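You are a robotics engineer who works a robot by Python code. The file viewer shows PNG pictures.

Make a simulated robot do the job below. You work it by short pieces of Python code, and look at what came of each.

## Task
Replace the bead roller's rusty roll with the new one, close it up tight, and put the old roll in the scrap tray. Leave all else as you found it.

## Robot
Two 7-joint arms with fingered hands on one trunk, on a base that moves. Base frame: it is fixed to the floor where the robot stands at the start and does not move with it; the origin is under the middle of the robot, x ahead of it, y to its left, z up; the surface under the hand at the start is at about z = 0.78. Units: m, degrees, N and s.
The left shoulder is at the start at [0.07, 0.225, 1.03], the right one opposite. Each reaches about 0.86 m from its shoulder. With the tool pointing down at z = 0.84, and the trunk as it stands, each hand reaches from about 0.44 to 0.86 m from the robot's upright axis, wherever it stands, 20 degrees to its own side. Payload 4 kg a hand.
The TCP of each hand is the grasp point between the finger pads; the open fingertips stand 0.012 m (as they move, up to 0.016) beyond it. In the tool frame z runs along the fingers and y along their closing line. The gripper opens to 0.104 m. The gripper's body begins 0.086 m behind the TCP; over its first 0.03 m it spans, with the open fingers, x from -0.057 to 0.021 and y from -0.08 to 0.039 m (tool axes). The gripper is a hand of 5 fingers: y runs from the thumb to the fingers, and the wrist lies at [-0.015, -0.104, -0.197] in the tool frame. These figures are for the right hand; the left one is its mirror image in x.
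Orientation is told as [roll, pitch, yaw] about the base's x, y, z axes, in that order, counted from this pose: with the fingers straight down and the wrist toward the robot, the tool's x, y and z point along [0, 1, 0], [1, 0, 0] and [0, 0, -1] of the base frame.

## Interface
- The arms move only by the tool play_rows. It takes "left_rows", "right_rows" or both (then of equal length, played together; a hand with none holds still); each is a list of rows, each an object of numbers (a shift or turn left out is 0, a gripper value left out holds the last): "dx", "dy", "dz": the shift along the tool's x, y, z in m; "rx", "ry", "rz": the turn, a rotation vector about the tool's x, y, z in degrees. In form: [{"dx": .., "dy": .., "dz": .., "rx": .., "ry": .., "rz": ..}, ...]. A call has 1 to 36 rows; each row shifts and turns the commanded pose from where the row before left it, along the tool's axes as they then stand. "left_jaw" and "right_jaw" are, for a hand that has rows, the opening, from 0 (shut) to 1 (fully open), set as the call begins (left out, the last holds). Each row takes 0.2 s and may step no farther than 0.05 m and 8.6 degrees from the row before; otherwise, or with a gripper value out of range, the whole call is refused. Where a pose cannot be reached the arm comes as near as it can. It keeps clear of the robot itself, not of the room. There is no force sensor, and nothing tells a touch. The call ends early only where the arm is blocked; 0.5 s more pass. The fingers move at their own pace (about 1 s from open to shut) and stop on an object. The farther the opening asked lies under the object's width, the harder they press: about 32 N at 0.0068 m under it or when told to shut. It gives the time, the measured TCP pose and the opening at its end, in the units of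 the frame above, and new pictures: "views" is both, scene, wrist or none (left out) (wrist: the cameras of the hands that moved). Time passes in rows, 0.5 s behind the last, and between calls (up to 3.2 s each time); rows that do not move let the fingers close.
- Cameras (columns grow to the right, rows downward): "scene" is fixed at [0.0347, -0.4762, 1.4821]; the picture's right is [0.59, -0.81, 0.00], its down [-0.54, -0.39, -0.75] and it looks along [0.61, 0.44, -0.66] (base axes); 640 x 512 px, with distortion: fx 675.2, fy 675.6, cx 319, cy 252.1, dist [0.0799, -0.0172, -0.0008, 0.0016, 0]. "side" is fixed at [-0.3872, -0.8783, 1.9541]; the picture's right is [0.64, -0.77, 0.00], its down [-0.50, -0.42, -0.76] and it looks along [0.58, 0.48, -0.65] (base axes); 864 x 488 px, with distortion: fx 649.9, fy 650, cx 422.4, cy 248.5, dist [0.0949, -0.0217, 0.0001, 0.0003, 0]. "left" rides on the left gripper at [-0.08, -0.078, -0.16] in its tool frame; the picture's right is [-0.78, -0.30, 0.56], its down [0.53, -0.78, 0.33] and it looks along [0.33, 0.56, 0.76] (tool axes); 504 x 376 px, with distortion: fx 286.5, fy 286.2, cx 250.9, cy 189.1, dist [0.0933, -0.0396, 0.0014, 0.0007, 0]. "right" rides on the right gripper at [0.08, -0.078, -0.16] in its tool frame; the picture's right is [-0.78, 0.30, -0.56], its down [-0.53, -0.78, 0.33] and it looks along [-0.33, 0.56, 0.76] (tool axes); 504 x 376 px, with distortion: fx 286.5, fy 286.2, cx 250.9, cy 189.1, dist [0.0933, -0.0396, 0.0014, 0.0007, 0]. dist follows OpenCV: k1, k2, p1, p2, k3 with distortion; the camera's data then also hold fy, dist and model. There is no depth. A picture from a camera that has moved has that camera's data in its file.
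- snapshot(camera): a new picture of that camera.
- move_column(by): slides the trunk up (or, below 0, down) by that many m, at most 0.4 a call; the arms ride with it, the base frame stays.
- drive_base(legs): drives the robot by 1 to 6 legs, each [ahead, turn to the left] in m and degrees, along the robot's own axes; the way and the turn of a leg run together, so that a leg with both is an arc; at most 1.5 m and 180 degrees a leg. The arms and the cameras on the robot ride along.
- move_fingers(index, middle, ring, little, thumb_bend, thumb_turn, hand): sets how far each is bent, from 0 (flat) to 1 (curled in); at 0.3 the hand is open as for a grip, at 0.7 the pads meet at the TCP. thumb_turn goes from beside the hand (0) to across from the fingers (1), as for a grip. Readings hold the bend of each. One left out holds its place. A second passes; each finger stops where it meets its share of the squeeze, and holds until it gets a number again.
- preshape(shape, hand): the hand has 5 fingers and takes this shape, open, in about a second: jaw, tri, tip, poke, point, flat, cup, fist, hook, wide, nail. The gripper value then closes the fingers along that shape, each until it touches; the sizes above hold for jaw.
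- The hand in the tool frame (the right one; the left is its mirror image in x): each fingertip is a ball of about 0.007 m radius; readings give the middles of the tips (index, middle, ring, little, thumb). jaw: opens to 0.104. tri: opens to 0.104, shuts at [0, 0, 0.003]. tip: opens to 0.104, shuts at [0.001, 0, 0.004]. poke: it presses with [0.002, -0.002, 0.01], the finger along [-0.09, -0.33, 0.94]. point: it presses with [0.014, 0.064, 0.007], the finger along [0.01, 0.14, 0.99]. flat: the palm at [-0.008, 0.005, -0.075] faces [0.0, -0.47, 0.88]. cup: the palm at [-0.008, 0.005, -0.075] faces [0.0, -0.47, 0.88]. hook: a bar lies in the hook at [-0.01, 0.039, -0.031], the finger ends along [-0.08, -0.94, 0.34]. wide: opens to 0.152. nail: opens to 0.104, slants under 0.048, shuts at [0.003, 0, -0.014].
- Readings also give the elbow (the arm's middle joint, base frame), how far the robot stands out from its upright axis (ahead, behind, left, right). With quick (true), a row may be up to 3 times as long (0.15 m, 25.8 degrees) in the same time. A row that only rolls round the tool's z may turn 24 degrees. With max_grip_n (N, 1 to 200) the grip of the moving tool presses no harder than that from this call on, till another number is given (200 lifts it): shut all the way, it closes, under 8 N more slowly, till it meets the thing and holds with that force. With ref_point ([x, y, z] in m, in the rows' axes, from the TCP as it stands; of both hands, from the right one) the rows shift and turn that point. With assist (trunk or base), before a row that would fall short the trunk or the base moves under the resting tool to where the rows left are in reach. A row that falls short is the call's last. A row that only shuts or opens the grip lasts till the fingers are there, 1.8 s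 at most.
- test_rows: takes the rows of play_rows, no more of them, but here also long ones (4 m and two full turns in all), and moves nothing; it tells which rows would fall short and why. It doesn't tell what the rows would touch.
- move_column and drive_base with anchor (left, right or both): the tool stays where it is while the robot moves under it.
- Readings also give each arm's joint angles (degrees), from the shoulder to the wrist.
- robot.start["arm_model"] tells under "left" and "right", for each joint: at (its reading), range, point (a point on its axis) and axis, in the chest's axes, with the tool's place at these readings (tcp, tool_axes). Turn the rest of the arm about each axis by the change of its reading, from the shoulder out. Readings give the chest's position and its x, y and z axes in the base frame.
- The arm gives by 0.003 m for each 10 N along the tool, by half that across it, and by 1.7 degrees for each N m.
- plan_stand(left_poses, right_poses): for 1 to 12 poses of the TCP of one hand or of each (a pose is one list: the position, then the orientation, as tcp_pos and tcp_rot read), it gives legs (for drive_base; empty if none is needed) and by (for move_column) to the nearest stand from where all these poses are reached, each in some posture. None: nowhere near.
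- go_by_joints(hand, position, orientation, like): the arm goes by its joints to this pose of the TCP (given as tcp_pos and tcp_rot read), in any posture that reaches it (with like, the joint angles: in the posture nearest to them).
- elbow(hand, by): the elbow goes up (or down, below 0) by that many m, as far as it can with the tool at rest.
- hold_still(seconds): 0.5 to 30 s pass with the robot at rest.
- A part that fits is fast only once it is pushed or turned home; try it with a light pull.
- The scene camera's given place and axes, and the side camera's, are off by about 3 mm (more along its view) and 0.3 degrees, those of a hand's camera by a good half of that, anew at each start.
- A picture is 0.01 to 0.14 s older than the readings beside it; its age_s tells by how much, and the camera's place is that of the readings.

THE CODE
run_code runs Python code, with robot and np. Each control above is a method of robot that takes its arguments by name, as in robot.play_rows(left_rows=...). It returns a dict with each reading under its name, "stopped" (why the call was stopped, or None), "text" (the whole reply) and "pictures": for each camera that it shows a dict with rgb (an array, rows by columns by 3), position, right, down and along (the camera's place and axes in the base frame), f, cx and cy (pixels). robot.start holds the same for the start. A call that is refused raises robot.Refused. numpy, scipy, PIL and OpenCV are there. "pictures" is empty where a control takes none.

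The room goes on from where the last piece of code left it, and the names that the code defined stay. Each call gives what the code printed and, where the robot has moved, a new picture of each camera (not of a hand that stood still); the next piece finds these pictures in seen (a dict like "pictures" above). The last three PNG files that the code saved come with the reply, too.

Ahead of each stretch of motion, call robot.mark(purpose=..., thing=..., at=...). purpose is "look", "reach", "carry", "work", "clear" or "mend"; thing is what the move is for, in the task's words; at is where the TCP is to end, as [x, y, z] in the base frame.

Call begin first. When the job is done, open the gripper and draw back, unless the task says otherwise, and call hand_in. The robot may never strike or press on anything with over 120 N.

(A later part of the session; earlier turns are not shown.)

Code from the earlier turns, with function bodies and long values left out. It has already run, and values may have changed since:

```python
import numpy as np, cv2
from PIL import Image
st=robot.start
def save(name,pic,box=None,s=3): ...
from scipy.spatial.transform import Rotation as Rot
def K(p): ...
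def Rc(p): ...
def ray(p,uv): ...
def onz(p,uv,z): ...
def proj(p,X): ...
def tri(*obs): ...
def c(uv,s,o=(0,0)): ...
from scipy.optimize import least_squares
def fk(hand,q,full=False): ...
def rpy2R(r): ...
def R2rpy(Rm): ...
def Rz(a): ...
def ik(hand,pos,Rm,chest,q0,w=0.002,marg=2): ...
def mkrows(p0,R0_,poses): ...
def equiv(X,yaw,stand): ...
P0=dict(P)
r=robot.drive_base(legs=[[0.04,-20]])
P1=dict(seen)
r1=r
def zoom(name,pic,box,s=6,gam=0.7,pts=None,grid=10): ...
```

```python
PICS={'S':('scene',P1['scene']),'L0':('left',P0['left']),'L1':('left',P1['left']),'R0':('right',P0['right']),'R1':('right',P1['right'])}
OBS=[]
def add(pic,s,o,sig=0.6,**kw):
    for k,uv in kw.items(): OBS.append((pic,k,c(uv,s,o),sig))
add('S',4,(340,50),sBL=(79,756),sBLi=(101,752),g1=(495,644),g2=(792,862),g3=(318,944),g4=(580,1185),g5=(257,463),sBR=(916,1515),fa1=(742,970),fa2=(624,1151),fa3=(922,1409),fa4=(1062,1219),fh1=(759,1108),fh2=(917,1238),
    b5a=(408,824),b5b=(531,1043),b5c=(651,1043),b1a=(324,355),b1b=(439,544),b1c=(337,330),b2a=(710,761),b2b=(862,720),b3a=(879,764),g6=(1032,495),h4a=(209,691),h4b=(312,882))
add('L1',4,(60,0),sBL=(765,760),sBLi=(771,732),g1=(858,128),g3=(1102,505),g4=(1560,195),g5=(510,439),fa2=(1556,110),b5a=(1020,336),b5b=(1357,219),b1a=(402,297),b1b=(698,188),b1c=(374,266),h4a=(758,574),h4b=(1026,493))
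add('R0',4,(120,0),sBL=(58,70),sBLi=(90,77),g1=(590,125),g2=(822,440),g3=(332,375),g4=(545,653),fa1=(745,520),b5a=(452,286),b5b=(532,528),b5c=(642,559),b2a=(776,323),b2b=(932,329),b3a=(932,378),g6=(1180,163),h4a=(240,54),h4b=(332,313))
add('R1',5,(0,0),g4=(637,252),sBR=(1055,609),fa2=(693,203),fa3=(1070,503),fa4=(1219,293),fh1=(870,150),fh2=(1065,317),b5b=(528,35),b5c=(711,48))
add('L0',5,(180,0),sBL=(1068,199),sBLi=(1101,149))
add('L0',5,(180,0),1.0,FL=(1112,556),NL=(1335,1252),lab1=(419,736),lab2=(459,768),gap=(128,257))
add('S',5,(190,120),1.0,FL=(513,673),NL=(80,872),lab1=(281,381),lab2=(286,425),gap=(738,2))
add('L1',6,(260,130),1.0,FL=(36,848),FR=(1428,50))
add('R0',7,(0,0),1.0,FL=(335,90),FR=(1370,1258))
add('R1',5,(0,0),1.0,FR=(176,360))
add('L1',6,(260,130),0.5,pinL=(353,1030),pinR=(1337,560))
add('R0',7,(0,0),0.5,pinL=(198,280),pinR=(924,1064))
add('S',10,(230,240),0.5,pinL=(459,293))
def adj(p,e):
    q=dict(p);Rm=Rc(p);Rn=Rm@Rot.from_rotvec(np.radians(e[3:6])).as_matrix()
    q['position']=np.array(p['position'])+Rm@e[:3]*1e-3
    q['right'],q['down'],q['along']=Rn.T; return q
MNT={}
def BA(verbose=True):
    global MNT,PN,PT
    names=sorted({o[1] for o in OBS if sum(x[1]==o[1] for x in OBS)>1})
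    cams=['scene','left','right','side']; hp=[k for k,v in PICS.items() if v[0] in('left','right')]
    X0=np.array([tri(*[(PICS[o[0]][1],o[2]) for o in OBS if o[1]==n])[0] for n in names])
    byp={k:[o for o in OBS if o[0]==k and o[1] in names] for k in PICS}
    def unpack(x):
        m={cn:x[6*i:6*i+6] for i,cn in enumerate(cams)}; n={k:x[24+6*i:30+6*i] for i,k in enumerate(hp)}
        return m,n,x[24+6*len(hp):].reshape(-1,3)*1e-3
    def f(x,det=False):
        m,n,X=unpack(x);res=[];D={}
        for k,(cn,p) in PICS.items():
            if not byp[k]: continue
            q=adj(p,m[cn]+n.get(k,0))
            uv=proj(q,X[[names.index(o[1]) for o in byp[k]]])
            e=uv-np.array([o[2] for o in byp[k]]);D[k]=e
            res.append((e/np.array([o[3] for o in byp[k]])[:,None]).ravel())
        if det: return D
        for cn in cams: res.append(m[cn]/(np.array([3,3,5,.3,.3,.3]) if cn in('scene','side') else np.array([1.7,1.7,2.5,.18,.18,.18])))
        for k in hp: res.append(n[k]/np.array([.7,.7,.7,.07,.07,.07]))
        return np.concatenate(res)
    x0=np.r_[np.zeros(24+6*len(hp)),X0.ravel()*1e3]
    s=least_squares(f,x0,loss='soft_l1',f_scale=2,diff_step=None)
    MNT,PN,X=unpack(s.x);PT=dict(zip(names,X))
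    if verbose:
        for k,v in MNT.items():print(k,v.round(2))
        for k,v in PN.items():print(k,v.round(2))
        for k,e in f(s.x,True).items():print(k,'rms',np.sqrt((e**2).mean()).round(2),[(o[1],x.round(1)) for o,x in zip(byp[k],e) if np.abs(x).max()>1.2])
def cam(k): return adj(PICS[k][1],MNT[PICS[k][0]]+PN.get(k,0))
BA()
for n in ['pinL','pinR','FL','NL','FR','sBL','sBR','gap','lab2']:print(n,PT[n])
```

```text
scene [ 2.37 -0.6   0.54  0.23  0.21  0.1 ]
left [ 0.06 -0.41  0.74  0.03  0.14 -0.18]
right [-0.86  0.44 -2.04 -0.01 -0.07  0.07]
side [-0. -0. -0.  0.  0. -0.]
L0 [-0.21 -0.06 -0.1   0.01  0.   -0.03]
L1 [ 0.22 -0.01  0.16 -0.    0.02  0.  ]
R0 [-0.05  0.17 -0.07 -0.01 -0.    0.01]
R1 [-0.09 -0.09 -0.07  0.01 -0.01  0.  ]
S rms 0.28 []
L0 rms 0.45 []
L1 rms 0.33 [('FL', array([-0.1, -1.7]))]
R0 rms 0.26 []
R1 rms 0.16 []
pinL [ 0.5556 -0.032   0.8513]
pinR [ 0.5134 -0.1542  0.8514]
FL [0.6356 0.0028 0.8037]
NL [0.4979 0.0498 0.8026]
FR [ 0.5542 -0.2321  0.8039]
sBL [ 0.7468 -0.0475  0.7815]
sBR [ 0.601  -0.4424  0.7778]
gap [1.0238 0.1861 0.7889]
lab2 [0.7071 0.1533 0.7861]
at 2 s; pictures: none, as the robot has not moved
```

```python
uax=(PT['pinL']-PT['pinR']);uax[2]=0;uax/=np.linalg.norm(uax);vax=np.array([uax[1],-uax[0],0]);YAW=np.degrees(np.arctan2(vax[1],vax[0]));print('yaw',YAW,np.linalg.norm(PT['pinL']-PT['pinR']))
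lob={'L1':[c(u,6,(260,130)) for u in [(815,732),(1072,840),(1122,1088),(912,1208),(662,1085),(634,848)]],
     'R0':[c(u,7,(0,0)) for u in [(520,470),(680,640),(615,780),(382,778),(195,598),(268,458)]],
     'S':[c(u,10,(230,240)) for u in [(660,357),(775,462),(712,586),(532,603),(415,505),(475,378)]]}
def fk_(x):
    res=[]
    for k,l in lob.items():
        a=np.radians(x[4]-60*np.arange(6));X=np.c_[x[0]+x[3]*np.cos(a),x[1]+x[3]*np.sin(a),np.full(6,x[2])]
        res.append((proj(cam(k),X)-np.array(l)).ravel())
    return np.concatenate(res)
s=least_squares(fk_,[.515,-.085,.875,.025,-20]);print(s.x,s.fun.round(1));KN=s.x.copy()
def star(x,y,z,th,ro=0.0255,ri=0.0205):
    a=np.radians(np.arange(0,360,3));rr=(ro+ri)/2+(ro-ri)/2*np.cos(6*(a-np.radians(th)))
    return np.c_[x+rr*np.cos(a),y+rr*np.sin(a),np.full(len(a),z)]
def circ(x,y,z,r,n=72):
    a=np.linspace(0,2*np.pi,n,endpoint=False);return np.c_[x+r*np.cos(a),y+r*np.sin(a),np.full(n,z)]
O=(PT['pinL']+PT['pinR'])/2
def uv_(X): return np.array([(X-O)@uax,(X-O)@vax,X[2]])
print('knob uv',uv_(KN[:3]))
# plate edges
for z in (0.846,0.848,0.850):
    print(z,'L1 far',[uv_(onz(cam('L1'),c(u,6,(260,130)),z))[1].round(4) for u in [(300,915),(700,720),(1250,435)]],'near',[uv_(onz(cam('L1'),c(u,6,(260,130)),z))[1].round(4) for u in [(500,1308),(780,1188),(1400,940)]],'end',uv_(onz(cam('L1'),c((262,1190),6,(260,130)),z))[0].round(4),
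      'R0 far',[uv_(onz(cam('R0'),c(u,7),z))[1].round(4) for u in [(450,405),(850,842)]],'near',[uv_(onz(cam('R0'),c(u,7),z))[1].round(4) for u in [(100,570),(600,1070)]],'S near',[uv_(onz(cam('S'),c(u,10,(230,240)),z))[1].round(4) for u in [(300,450),(750,930)]])
for z in (0.836,0.838,0.840): print(z,'bottom near',[uv_(onz(cam('S'),c(u,10,(230,240)),z))[1].round(4) for u in [(300,515),(750,1008)]],[uv_(onz(cam('R0'),c(u,7),z))[1].round(4) for u in [(100,620),(600,1140)]])
def ov(k,box,s,name,items,gam=0.6): zoom(name,PICS[k][1],box,s,gam,[(col,proj(cam(k),X)) for col,X in items])
it=[((255,0,0),star(*KN[:3],KN[4])),((0,255,255),star(KN[0],KN[1],KN[2]-0.014,KN[4])),((255,0,255),circ(KN[0],KN[1],0.804,0.024)),((255,255,255),circ(KN[0],KN[1],0.848,0.012))]
ov('L1',(340,230,470,350),9,'a.png',it);ov('S',(250,260,330,350),12,'b.png',it);ov('R0',(10,50,120,160),9,'c.png',it)
```

```text
yaw -19.05705259723046 0.12922614834541096
[  0.5149  -0.087    0.8791   0.021  -18.9913] [-11.9   7.8 -18.3  -8.3  -2.7 -17.1  14.4  -6.7  16.8   7.4   2.7  14.8
  12.8  13.7  -5.2  10.7 -19.1   0.1 -16.5 -13.4   5.7 -11.2  21.1   1.3
   6.5   5.8  -3.7   6.8 -11.3   1.2  -8.2  -5.4   2.8  -7.2  10.5  -1. ]
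knob uv [-0.0006 -0.0206  0.8791]
0.846 L1 far [np.float64(0.0181), np.float64(0.0165), np.float64(0.0174)] near [np.float64(-0.0349), np.float64(-0.0347), np.float64(-0.0349)] end 0.0885 R0 far [np.float64(0.0178), np.float64(0.0182)] near [np.float64(-0.0334), np.float64(-0.0316)] S near [np.float64(-0.0314), np.float64(-0.0304)]
0.848 L1 far [np.float64(0.0176), np.float64(0.016), np.float64(0.0169)] near [np.float64(-0.035), np.float64(-0.0348), np.float64(-0.035)] end 0.0876 R0 far [np.float64(0.0166), np.float64(0.0171)] near [np.float64(-0.0342), np.float64(-0.0324)] S near [np.float64(-0.0324), np.float64(-0.0314)]
0.85 L1 far [np.float64(0.017), np.float64(0.0155), np.float64(0.0164)] near [np.float64(-0.0351), np.float64(-0.0349), np.float64(-0.0351)] end 0.0867 R0 far [np.float64(0.0155), np.float64(0.0159)] near [np.float64(-0.0349), np.float64(-0.0332)] S near [np.float64(-0.0334), np.float64(-0.0324)]
0.836 bottom near [np.float64(-0.0331), np.float64(-0.0328)] [np.float64(-0.034), np.float64(-0.0342)]
0.838 bottom near [np.float64(-0.034), np.float64(-0.0338)] [np.float64(-0.0347), np.float64(-0.035)]
0.84 bottom near [np.float64(-0.035), np.float64(-0.0347)] [np.float64(-0.0354), np.float64(-0.0357)]
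at 2 s; pictures: a.png, b.png, c.png
```

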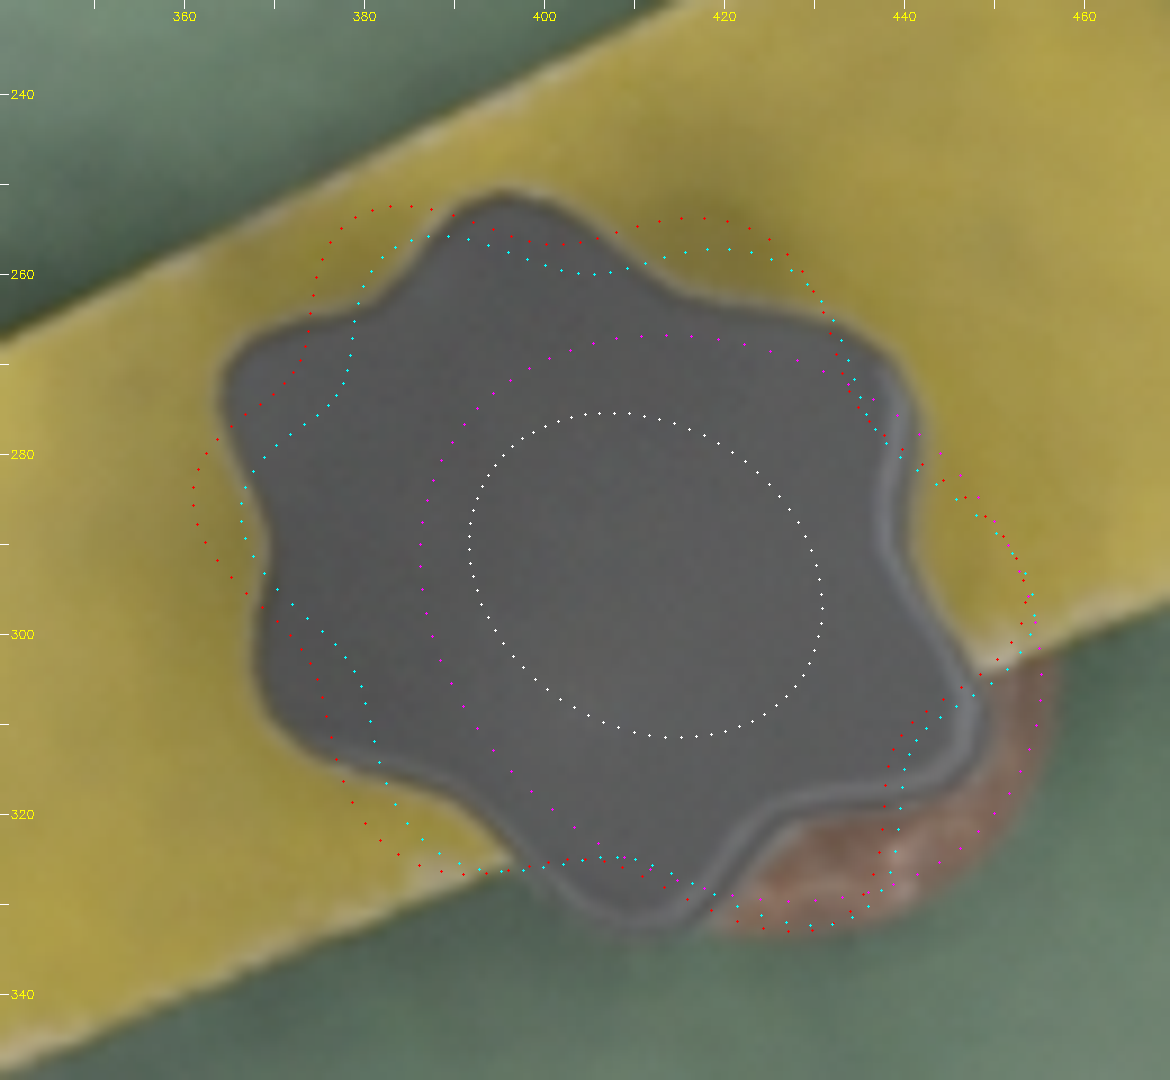

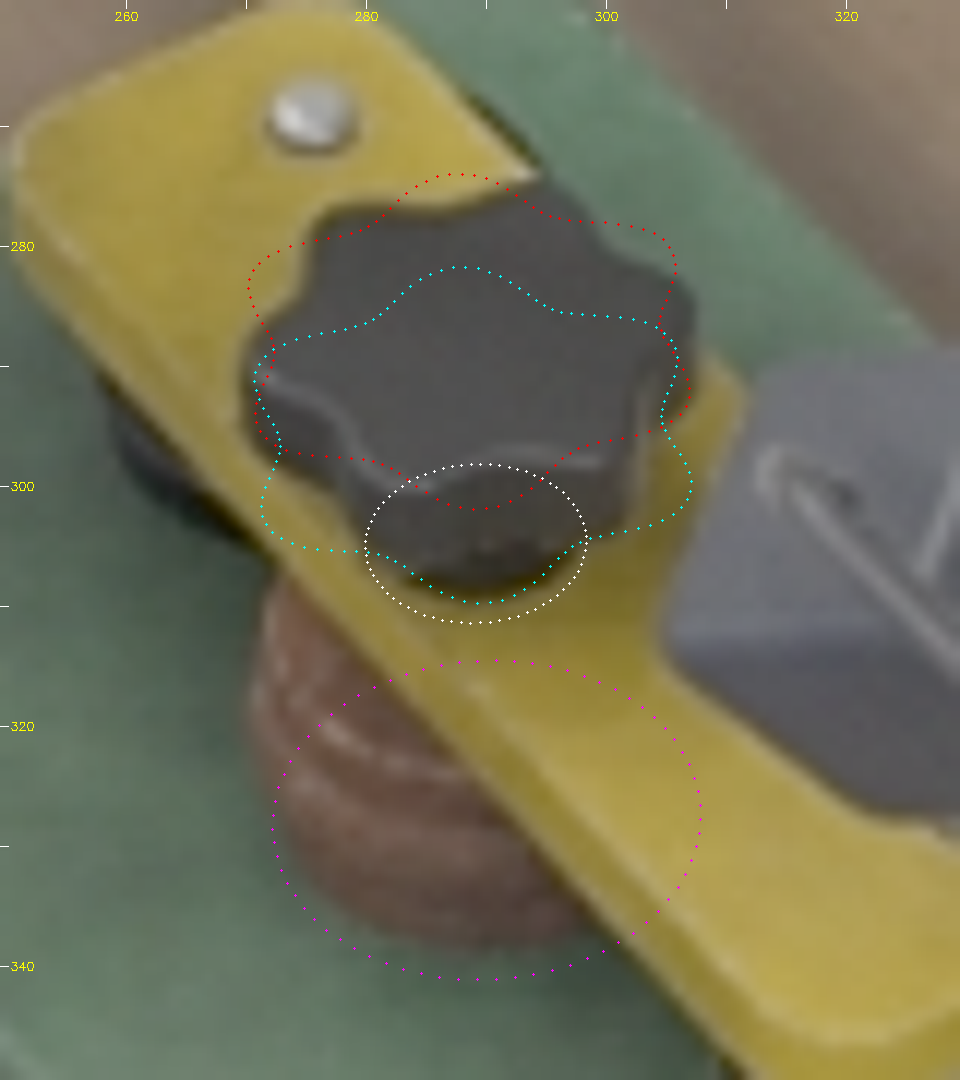

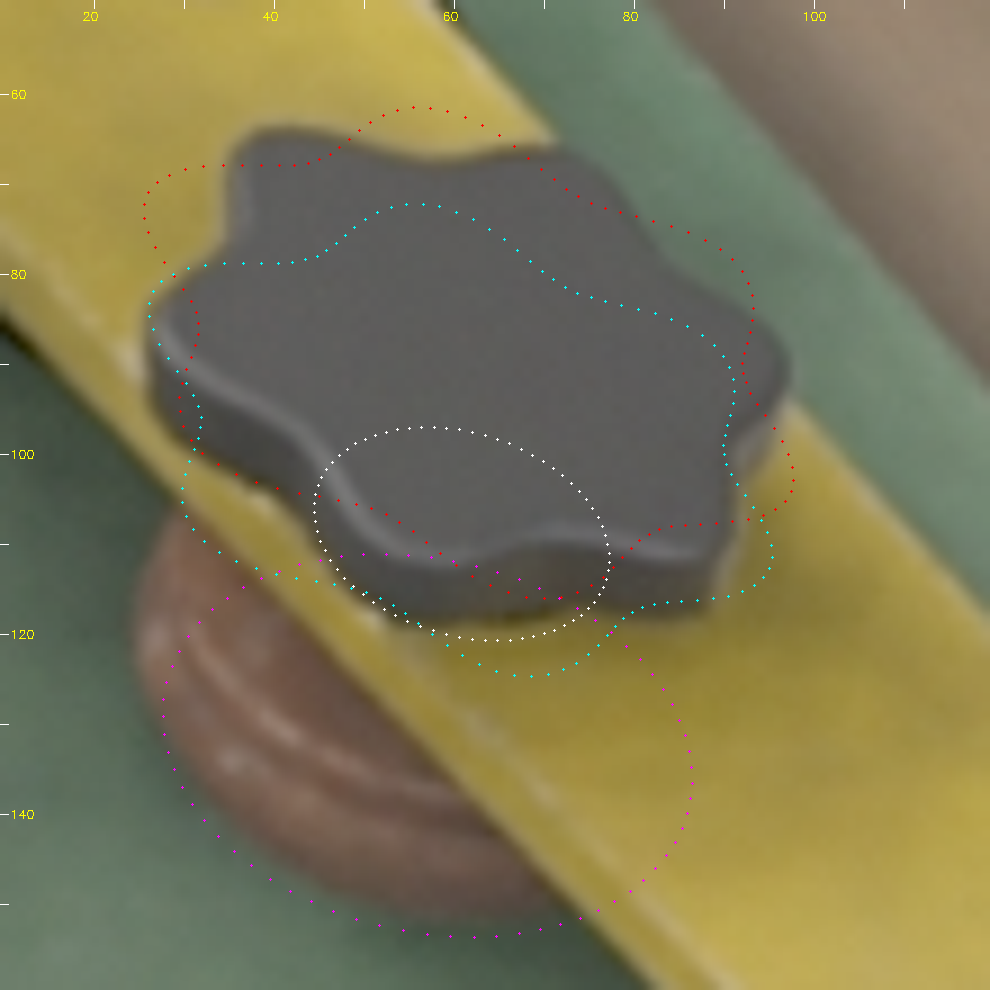

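```python
best=None
for s1 in range(6):
  for s2 in range(6):
    def f(x):
        res=[]
        for (k,l),sh in zip(lob.items(),(0,s1,s2)):
            a=np.radians(x[4]-60*(np.arange(6)+sh));X=np.c_[x[0]+x[3]*np.cos(a),x[1]+x[3]*np.sin(a),np.full(6,x[2])]
            res.append((proj(cam(k),X)-np.array(l)).ravel())
        return np.concatenate(res)
    s=least_squares(f,[.515,-.087,.878,.025,-40])
    if best is None or s.cost<best.cost:best=s
print(best.x,best.fun.round(1));KN=best.x.copy();print(uv_(KN[:3]))
it=[((255,0,0),star(*KN[:3],KN[4])),((0,255,255),star(KN[0],KN[1],KN[2]-0.014,KN[4])),((255,0,255),circ(KN[0],KN[1],0.806,0.024)),((255,255,0),circ(KN[0],KN[1],0.836,0.024)),((255,255,255),circ(KN[0],KN[1],0.850,0.012))]
ov('L1',(340,230,470,350),9,'a.png',it);ov('S',(250,260,330,350),12,'b.png',it);ov('R0',(10,50,120,160),9,'c.png',it)
```

```text
[  0.5152  -0.087    0.879    0.0239 -43.2588] [ 0.5 -0.4 -0.9 -0.7  0.6  0.7 -1.1  0.7  0.9 -2.4  0.5 -0.6 -0.9  0.5
 -0.6 -1.8  0.7 -0.6 -0.4  0.1 -0.7  2.   0.4 -0.3 -0.4  0.1  0.  -0.7
 -0.1 -0.5 -1.   0.4 -1.1  0.  -0.1  0.4]
[-0.0005 -0.0203  0.879 ]
at 2 s; pictures: a.png, b.png, c.png
```

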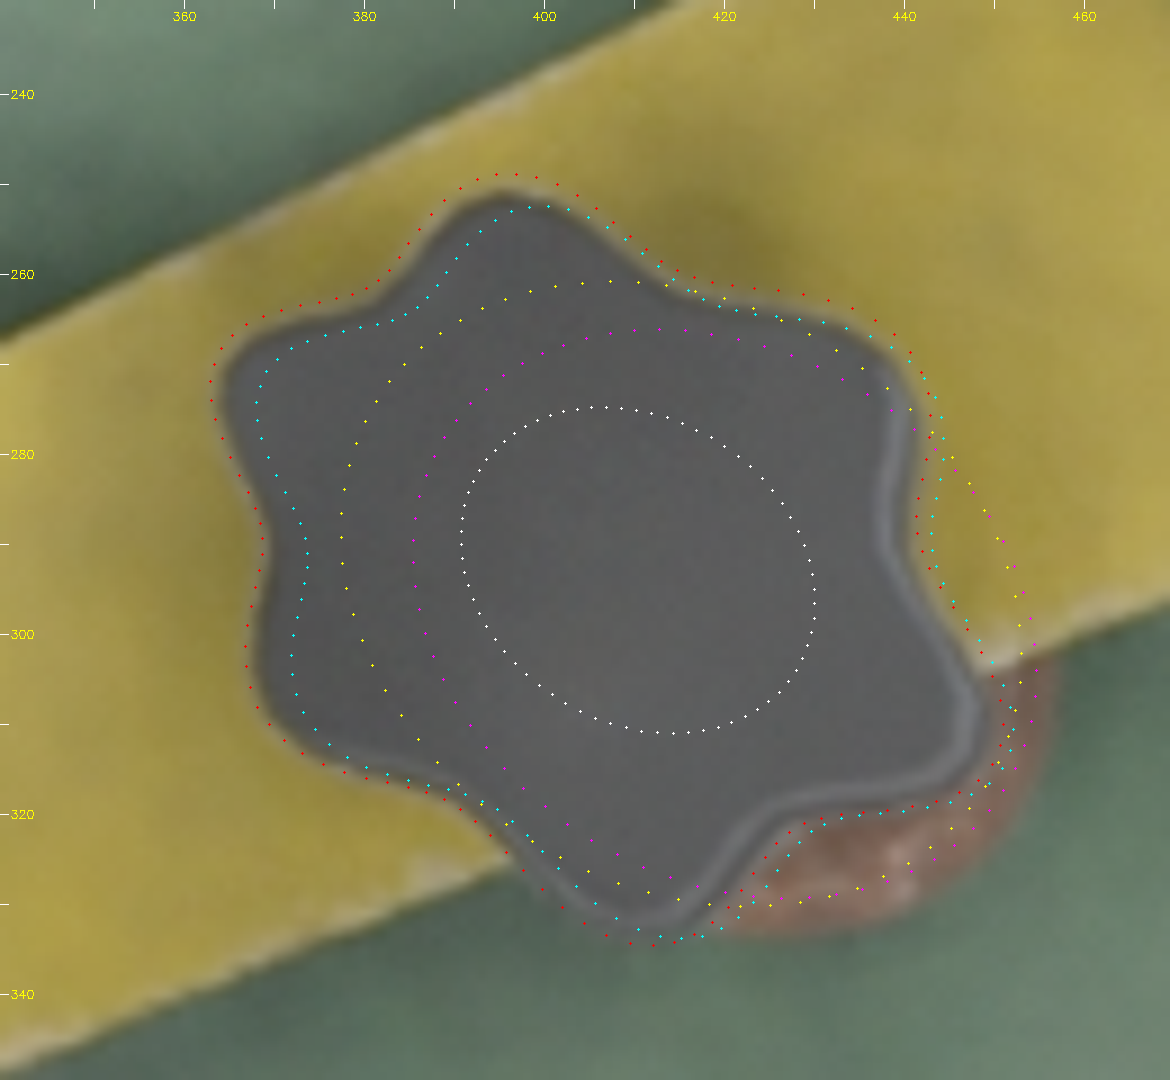

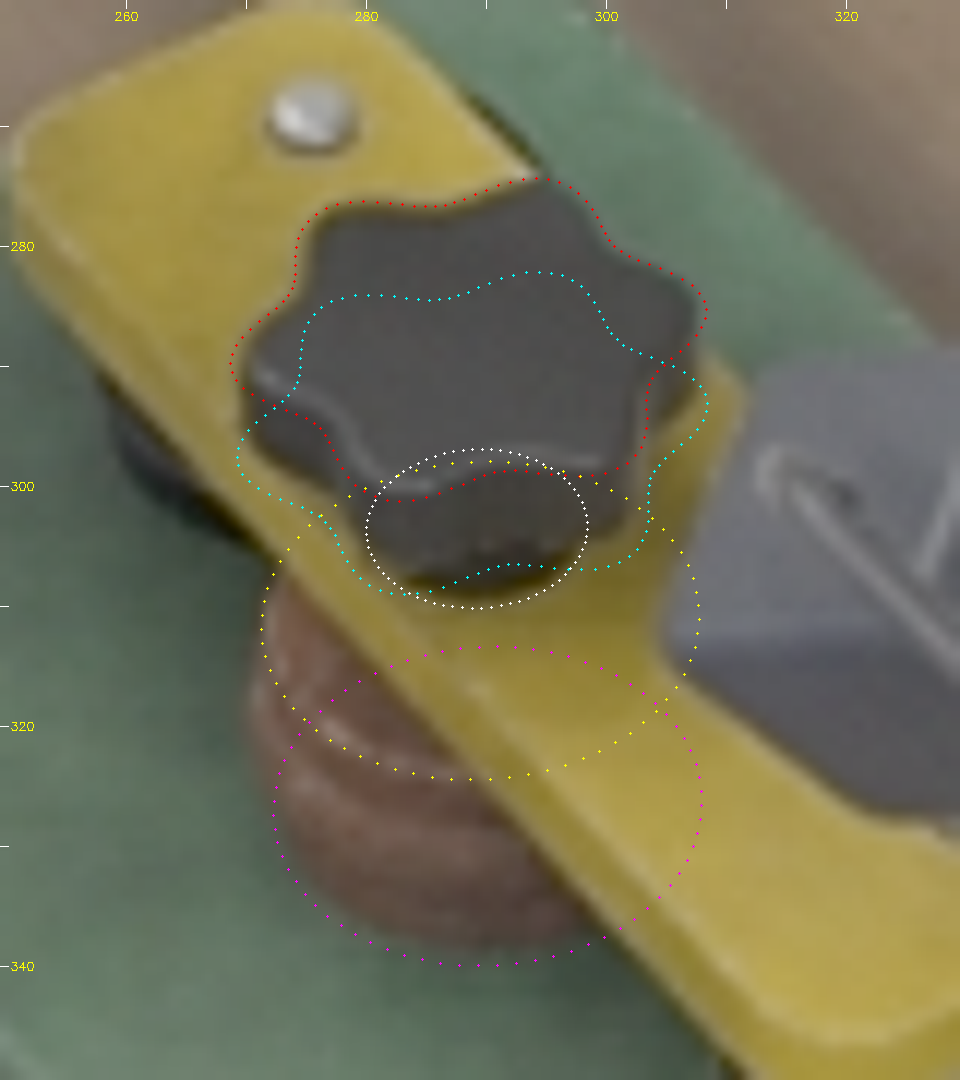

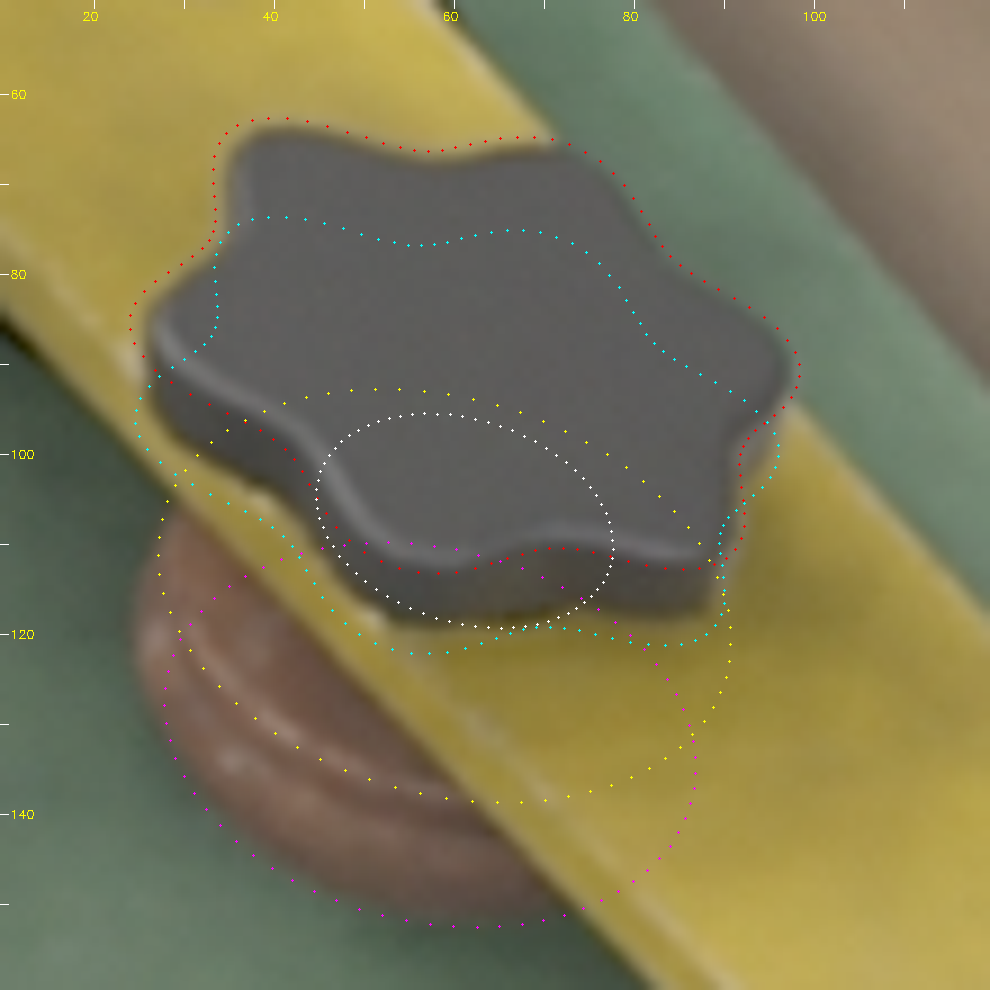

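```python
CAMT={'left':np.array([-0.08,-0.078,-0.16]),'right':np.array([0.08,-0.078,-0.16])}
CMD={}
for h in('left','right'):
    Rm=rpy2R(r1[h+'_tcp_rot']); p=(np.array(r1[h+'_tcp_pos'])+np.array(P1[h]['position'])-Rm@CAMT[h])/2
    CMD[h]=[p,Rm]
print(CMD)
LOG=[]
def seg(p0,R0_,p1,R1,vmax=0.04,wmax=8.3,n=None,ease=True):
    p1=np.array(p1,float);rv=Rot.from_matrix(R1@R0_.T).as_rotvec()
    return seg2(p0,R0_,p1,rv,vmax,wmax,n,ease)
def prof(n,ease=True):
    w=np.ones(n)
    if ease and n>=3: w[0]=w[-1]=0.55
    return np.cumsum(w)/w.sum()
def seg2(p0,R0_,p1,rv,vmax=0.04,wmax=8.3,n=None,ease=True):
    d=np.linalg.norm(p1-p0);a=np.degrees(np.linalg.norm(rv))
    if n is None:
        n=1
        while True:
            m=np.diff(np.r_[0,prof(n,ease)]).max()
            if m*d<=vmax and m*a<=wmax:break
            n+=1
    return [(p0+(p1-p0)*t,Rot.from_rotvec(rv*t).as_matrix()@R0_) for t in prof(n,ease)]
def Y(y): return rpy2R([0,0,y])
def line(h,p1,yaw=None,Rm=None,**kw):
    p0,R0_=CMD[h]
    return seg(p0,R0_,p1,Rm if Rm is not None else (R0_ if yaw is None else Y(yaw)),**kw)
def hold(h,n=1): return [(CMD[h][0].copy(),CMD[h][1].copy())]*n
def report(r,hs):
    for h in hs:
        dp=np.array(r[h+'_tcp_pos'])-CMD[h][0];dr=np.degrees(Rot.from_matrix(rpy2R(r[h+'_tcp_rot'])@CMD[h][1].T).as_rotvec())
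        s=''
        if h in r['pictures']: s=' cam-err(mm) %s'%((np.array(r['pictures'][h]['position'])-rpy2R(r[h+'_tcp_rot'])@CAMT[h]-CMD[h][0])*1e3).round(1)
        print('t',r['time'],h,'pos',r[h+'_tcp_pos'],'rot',r[h+'_tcp_rot'],'err(mm)',(dp*1e3).round(1),'deg',dr.round(1),s,'open',r[h+'_opening'],'stopped',r['stopped'])
def play(left=None,right=None,lj=None,rj=None,views='both',test=False,**kw):
    a={};ps={}
    n=max(len(left or []),len(right or []))
    for h,po,j in(('left',left,lj),('right',right,rj)):
        if po:
            po=list(po)+[po[-1]]*(n-len(po));ps[h]=po
            a[h+'_rows']=mkrows(*CMD[h],po)
            if j is not None and not test:a[h+'_jaw']=j
    if test:
        t=robot.test_rows(**a)['text'];print(n,'rows:',t);return t
    r=robot.play_rows(views=views,**a,**kw)
    for h in ps: CMD[h]=[ps[h][-1][0].copy(),ps[h][-1][1].copy()]
    LOG.append((r,{h:[CMD[h][0].copy(),CMD[h][1].copy()] for h in CMD}))
    report(r,ps)
    if r['stopped']: print(r['text'])
    return r
KC=np.array([KN[0],KN[1],0]);KOFF=np.array([0.001,0,0])
def kpose(yaw,z,c_=None):
    c_=KC if c_ is None else c_
    Rm=Y(yaw);return (np.array([c_[0],c_[1],z])-Rm@KOFF,Rm)
Y0=KN[4]+30-120
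po=line('left',kpose(Y0,0.912)[0],Y0)
play(left=po+[kpose(Y0,0.877)]+[kpose(Y0+a,0.877) for a in range(20,181,20)],test=True)
robot.mark(purpose="reach",thing="bead roller's knob",at=[0.515,-0.087,0.877])
rr=robot.preshape(shape='tri',hand='left');print(rr['left_fingertips'],rr['left_bend'])
r=play(left=po,lj=0.65);print(r['text'])
```

```text
{'left': [array([ 0.5832, -0.0488,  0.9393]), array([[ 0.3453,  0.9385,  0.    ],
       [ 0.9385, -0.3453,  0.    ],
       [ 0.    ,  0.    , -1.    ]])], 'right': [array([ 0.3659, -0.3946,  0.9629]), array([[ 0.3437,  0.9391,  0.    ],
       [ 0.9391, -0.3437,  0.    ],
       [ 0.    ,  0.    , -1.    ]])]}
25 rows: every row is in reach
left fingertips at the last pose, as now bent (base frame): [[0.56, -0.049, 0.874], [0.548, -0.037, 0.873], [0.536, -0.024, 0.877], [0.523, -0.016, 0.896], [0.475, -0.13, 0.875]]
[[-0.0078, 0.0575, 0.0034], [0.0094, 0.0592, 0.0038], [0.025, -0.007, -0.0518], [0.0365, -0.0103, -0.0566], [-0.0007, -0.0589, 0.0025]] [0.31, 0.3, 0.93, 0.92, 0.3, 0.97]
t 5.9 left pos [0.5143, -0.0857, 0.9124] rot [0.0, 0.0, -133.3] err(mm) [-0.2  0.6  0.4] deg [ 0.  0. -0.]  cam-err(mm) [-1.6 -0.2  0.5] open 0.0657 stopped None
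time: 5.9
left_tcp_pos: [0.5143, -0.0857, 0.9124]
left_tcp_rot: [0.0, 0.0, -133.3]
left_opening: 0.0657
left_shape: tri
left_bend: [0.44, 0.44, 0.95, 0.96, 0.45, 0.99]
left_fingertips: [[-0.0074, 0.0407, 0.0051], [0.0094, 0.0414, 0.0035], [0.0253, -0.0066, -0.055], [0.0361, -0.0091, -0.0602], [-0.0002, -0.0417, 0.003]]
left_joint angles: [70.1, 29.4, -45.6, 94.0, 104.3, -101.7, -47.9]
left_elbow: [0.5006, 0.2242, 0.9428]
right_tcp_pos: [0.3658, -0.3949, 0.9631]
right_tcp_rot: [0.0, 0.0, -20.1]
right_opening: 0.1036
right_shape: jaw
right_bend: [0.3, 0.3, 0.3, 0.3, 0.3, 0.97]
right_fingertips: [[0.0064, 0.0578, 0.0034], [-0.0114, 0.0581, 0.004], [-0.0281, 0.0593, 0.0001], [-0.0425, 0.0569, -0.0196], [0.0, -0.0589, 0.0016]]
right_joint angles: [62.5, 52.5, -25.4, 131.8, 66.9, -115.3, 53.1]
right_elbow: [0.1176, -0.5497, 0.9463]
left joints allow a turn about the tool's z of: [120.0, -240.0]
trunk travel left (down, up): [-0.525, 0.415]
robot x, y, heading: [0.0404, -0.0065, -20.5]
stands out: [0.585, 0.27, 0.455, 0.561]
chest position: [0.0401, -0.0067, 1.0284]
chest axes: [[0.9387, -0.3448, 0.0], [0.3448, 0.9387, 0.0002], [0.0, -0.0002, 1.0]]
at 6 s; pictures: scene, left, side
```

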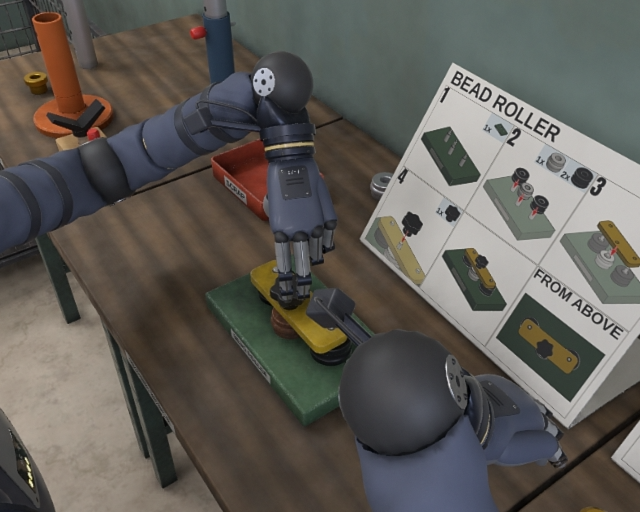

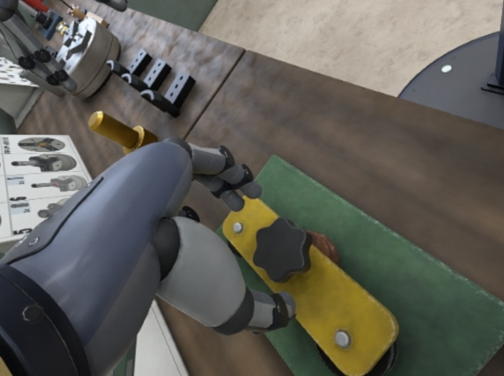

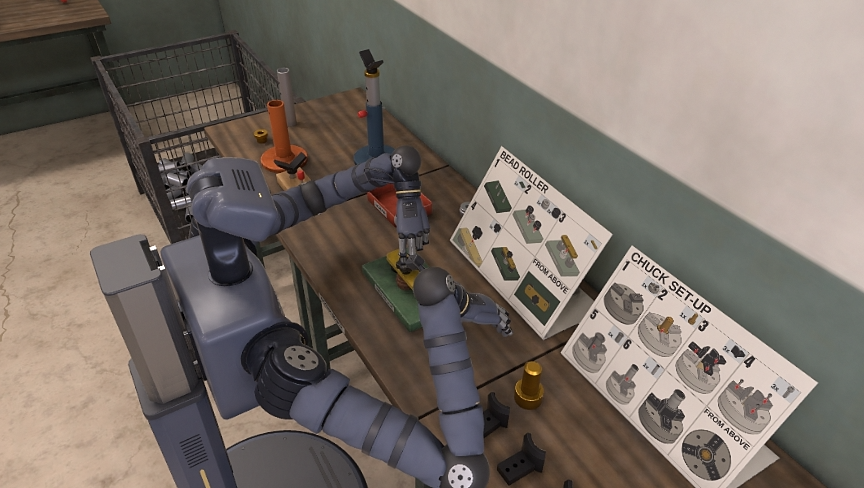

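```python
PICS['L2']=('left',seen['left']);r2=r
it=[((255,0,0),star(*KN[:3],KN[4],0.0245,0.020)),((0,255,255),star(KN[0],KN[1],KN[2]-0.012,KN[4],0.0245,0.020)),((255,0,255),[PT['pinL'],PT['pinR'],PT['NL']])]
ov('L2',(210,140,410,376),6,'a.png',it)
ov('L2',(240,200,340,300),11,'b.png',it)
```

```text
at 6 s; pictures: a.png, b.png
```

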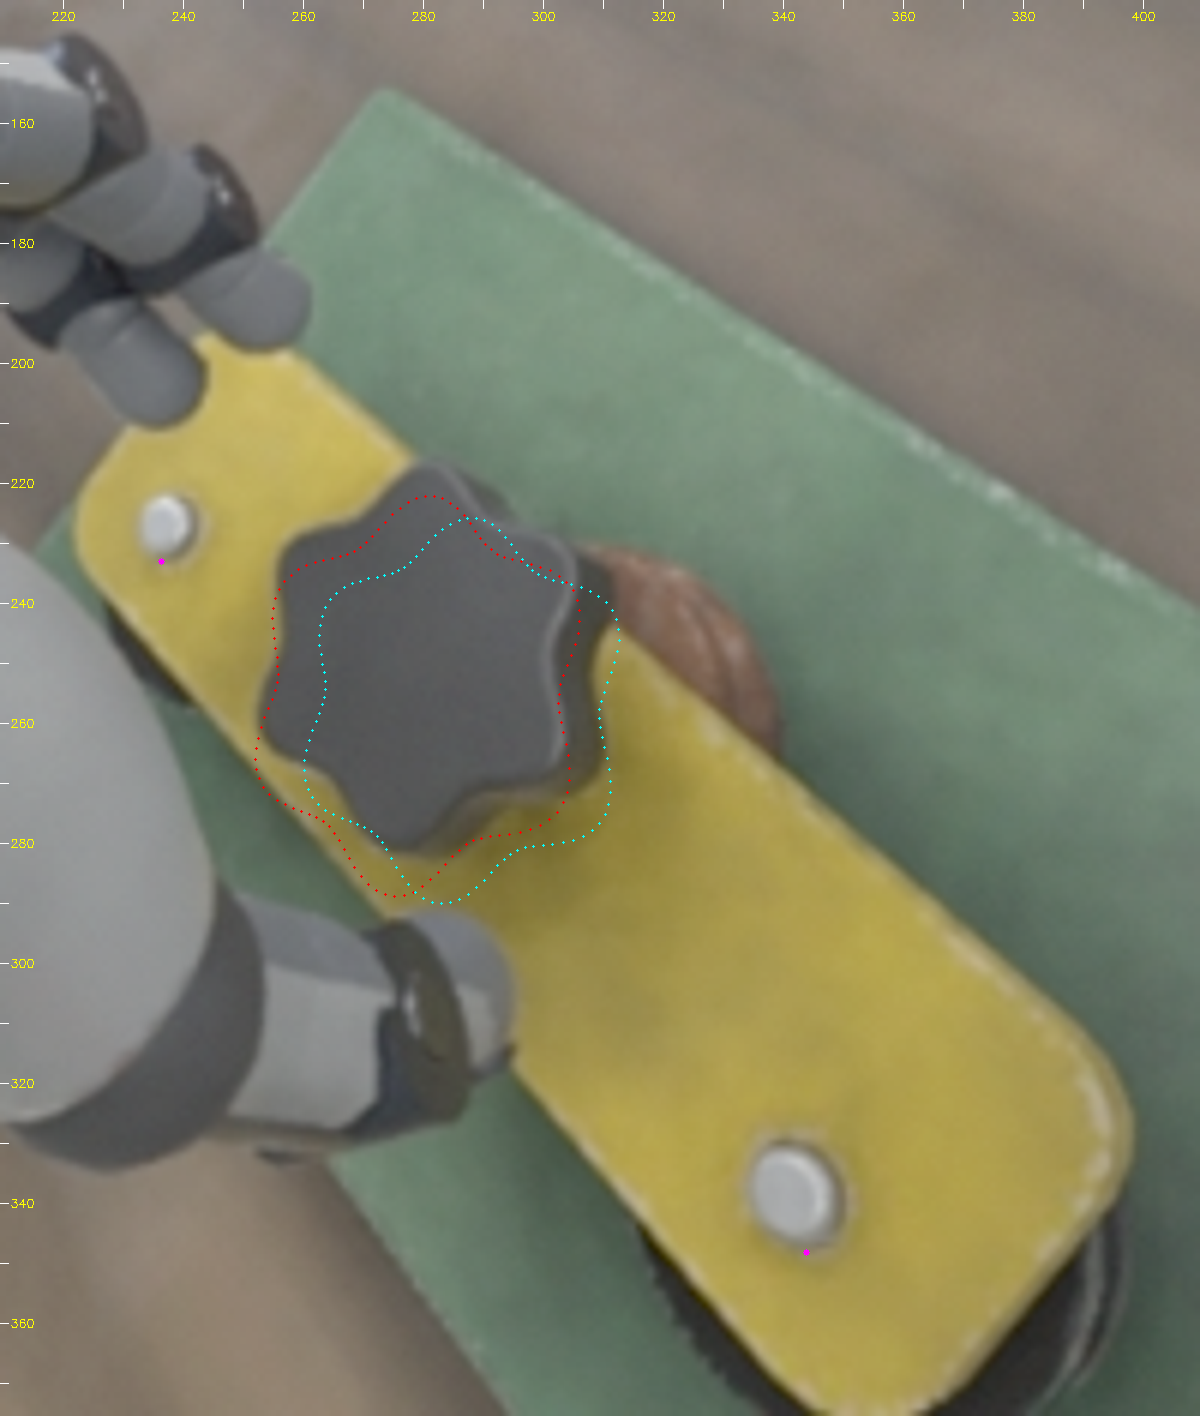

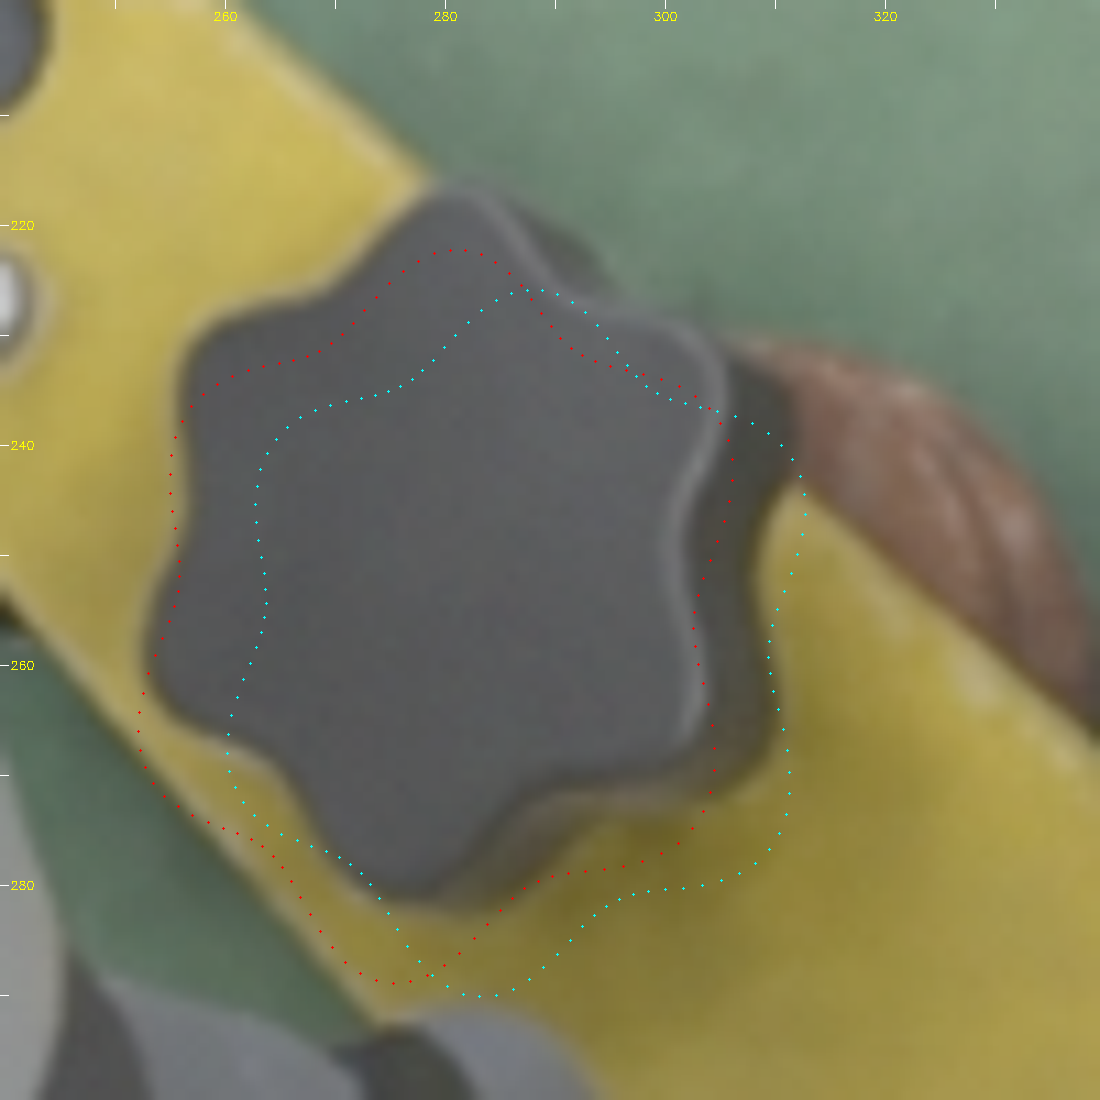

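```python
def toolpose(h,p):
    # tool pose from the nominal camera pose
    Rct=np.array([[-0.78,-0.30,0.56],[0.53,-0.78,0.33],[0.33,0.56,0.76]]).T
    return None
def tipworld(h,r,p=None):
    Rm=rpy2R(r[h+'_tcp_rot']);pos=np.array(r[h+'_tcp_pos']) if p is None else np.array(p['position'])-Rm@CAMT[h]
    return pos+np.array(r[h+'_fingertips'])@Rm.T
def balls(p,Xs,rad=0.007):
    out=[]
    for X in Xs:
        d=X-p['position'];d/=np.linalg.norm(d);a=np.cross(d,[0.3,0.2,1]);a/=np.linalg.norm(a);b=np.cross(d,a)
        t=np.linspace(0,2*np.pi,36,endpoint=False);out.append(proj(p,X+rad*(np.outer(np.cos(t),a)+np.outer(np.sin(t),b))))
    return np.vstack(out)
p=PICS['L2'][1]
print(Rc(p).T@rpy2R(r2['left_tcp_rot']))
zoom('a.png',p,(210,160,320,340),8,0.7,[((255,0,0),balls(p,tipworld('left',r2,p)[[0,1,4]]))])
p=PICS['L0'][1]
zoom('b.png',p,(190,150,320,370),6,0.7,[((255,0,0),balls(p,tipworld('left',st,p)))])
p=PICS['R0'][1]
zoom('c.png',p,(190,150,320,370),6,0.7,[((255,0,0),balls(p,tipworld('right',st,p)))])
```

```text
[[-0.7759 -0.2977  0.5561]
 [ 0.5355 -0.7769  0.3312]
 [ 0.3334  0.5548  0.7623]]
at 6 s; pictures: a.png, b.png, c.png
```

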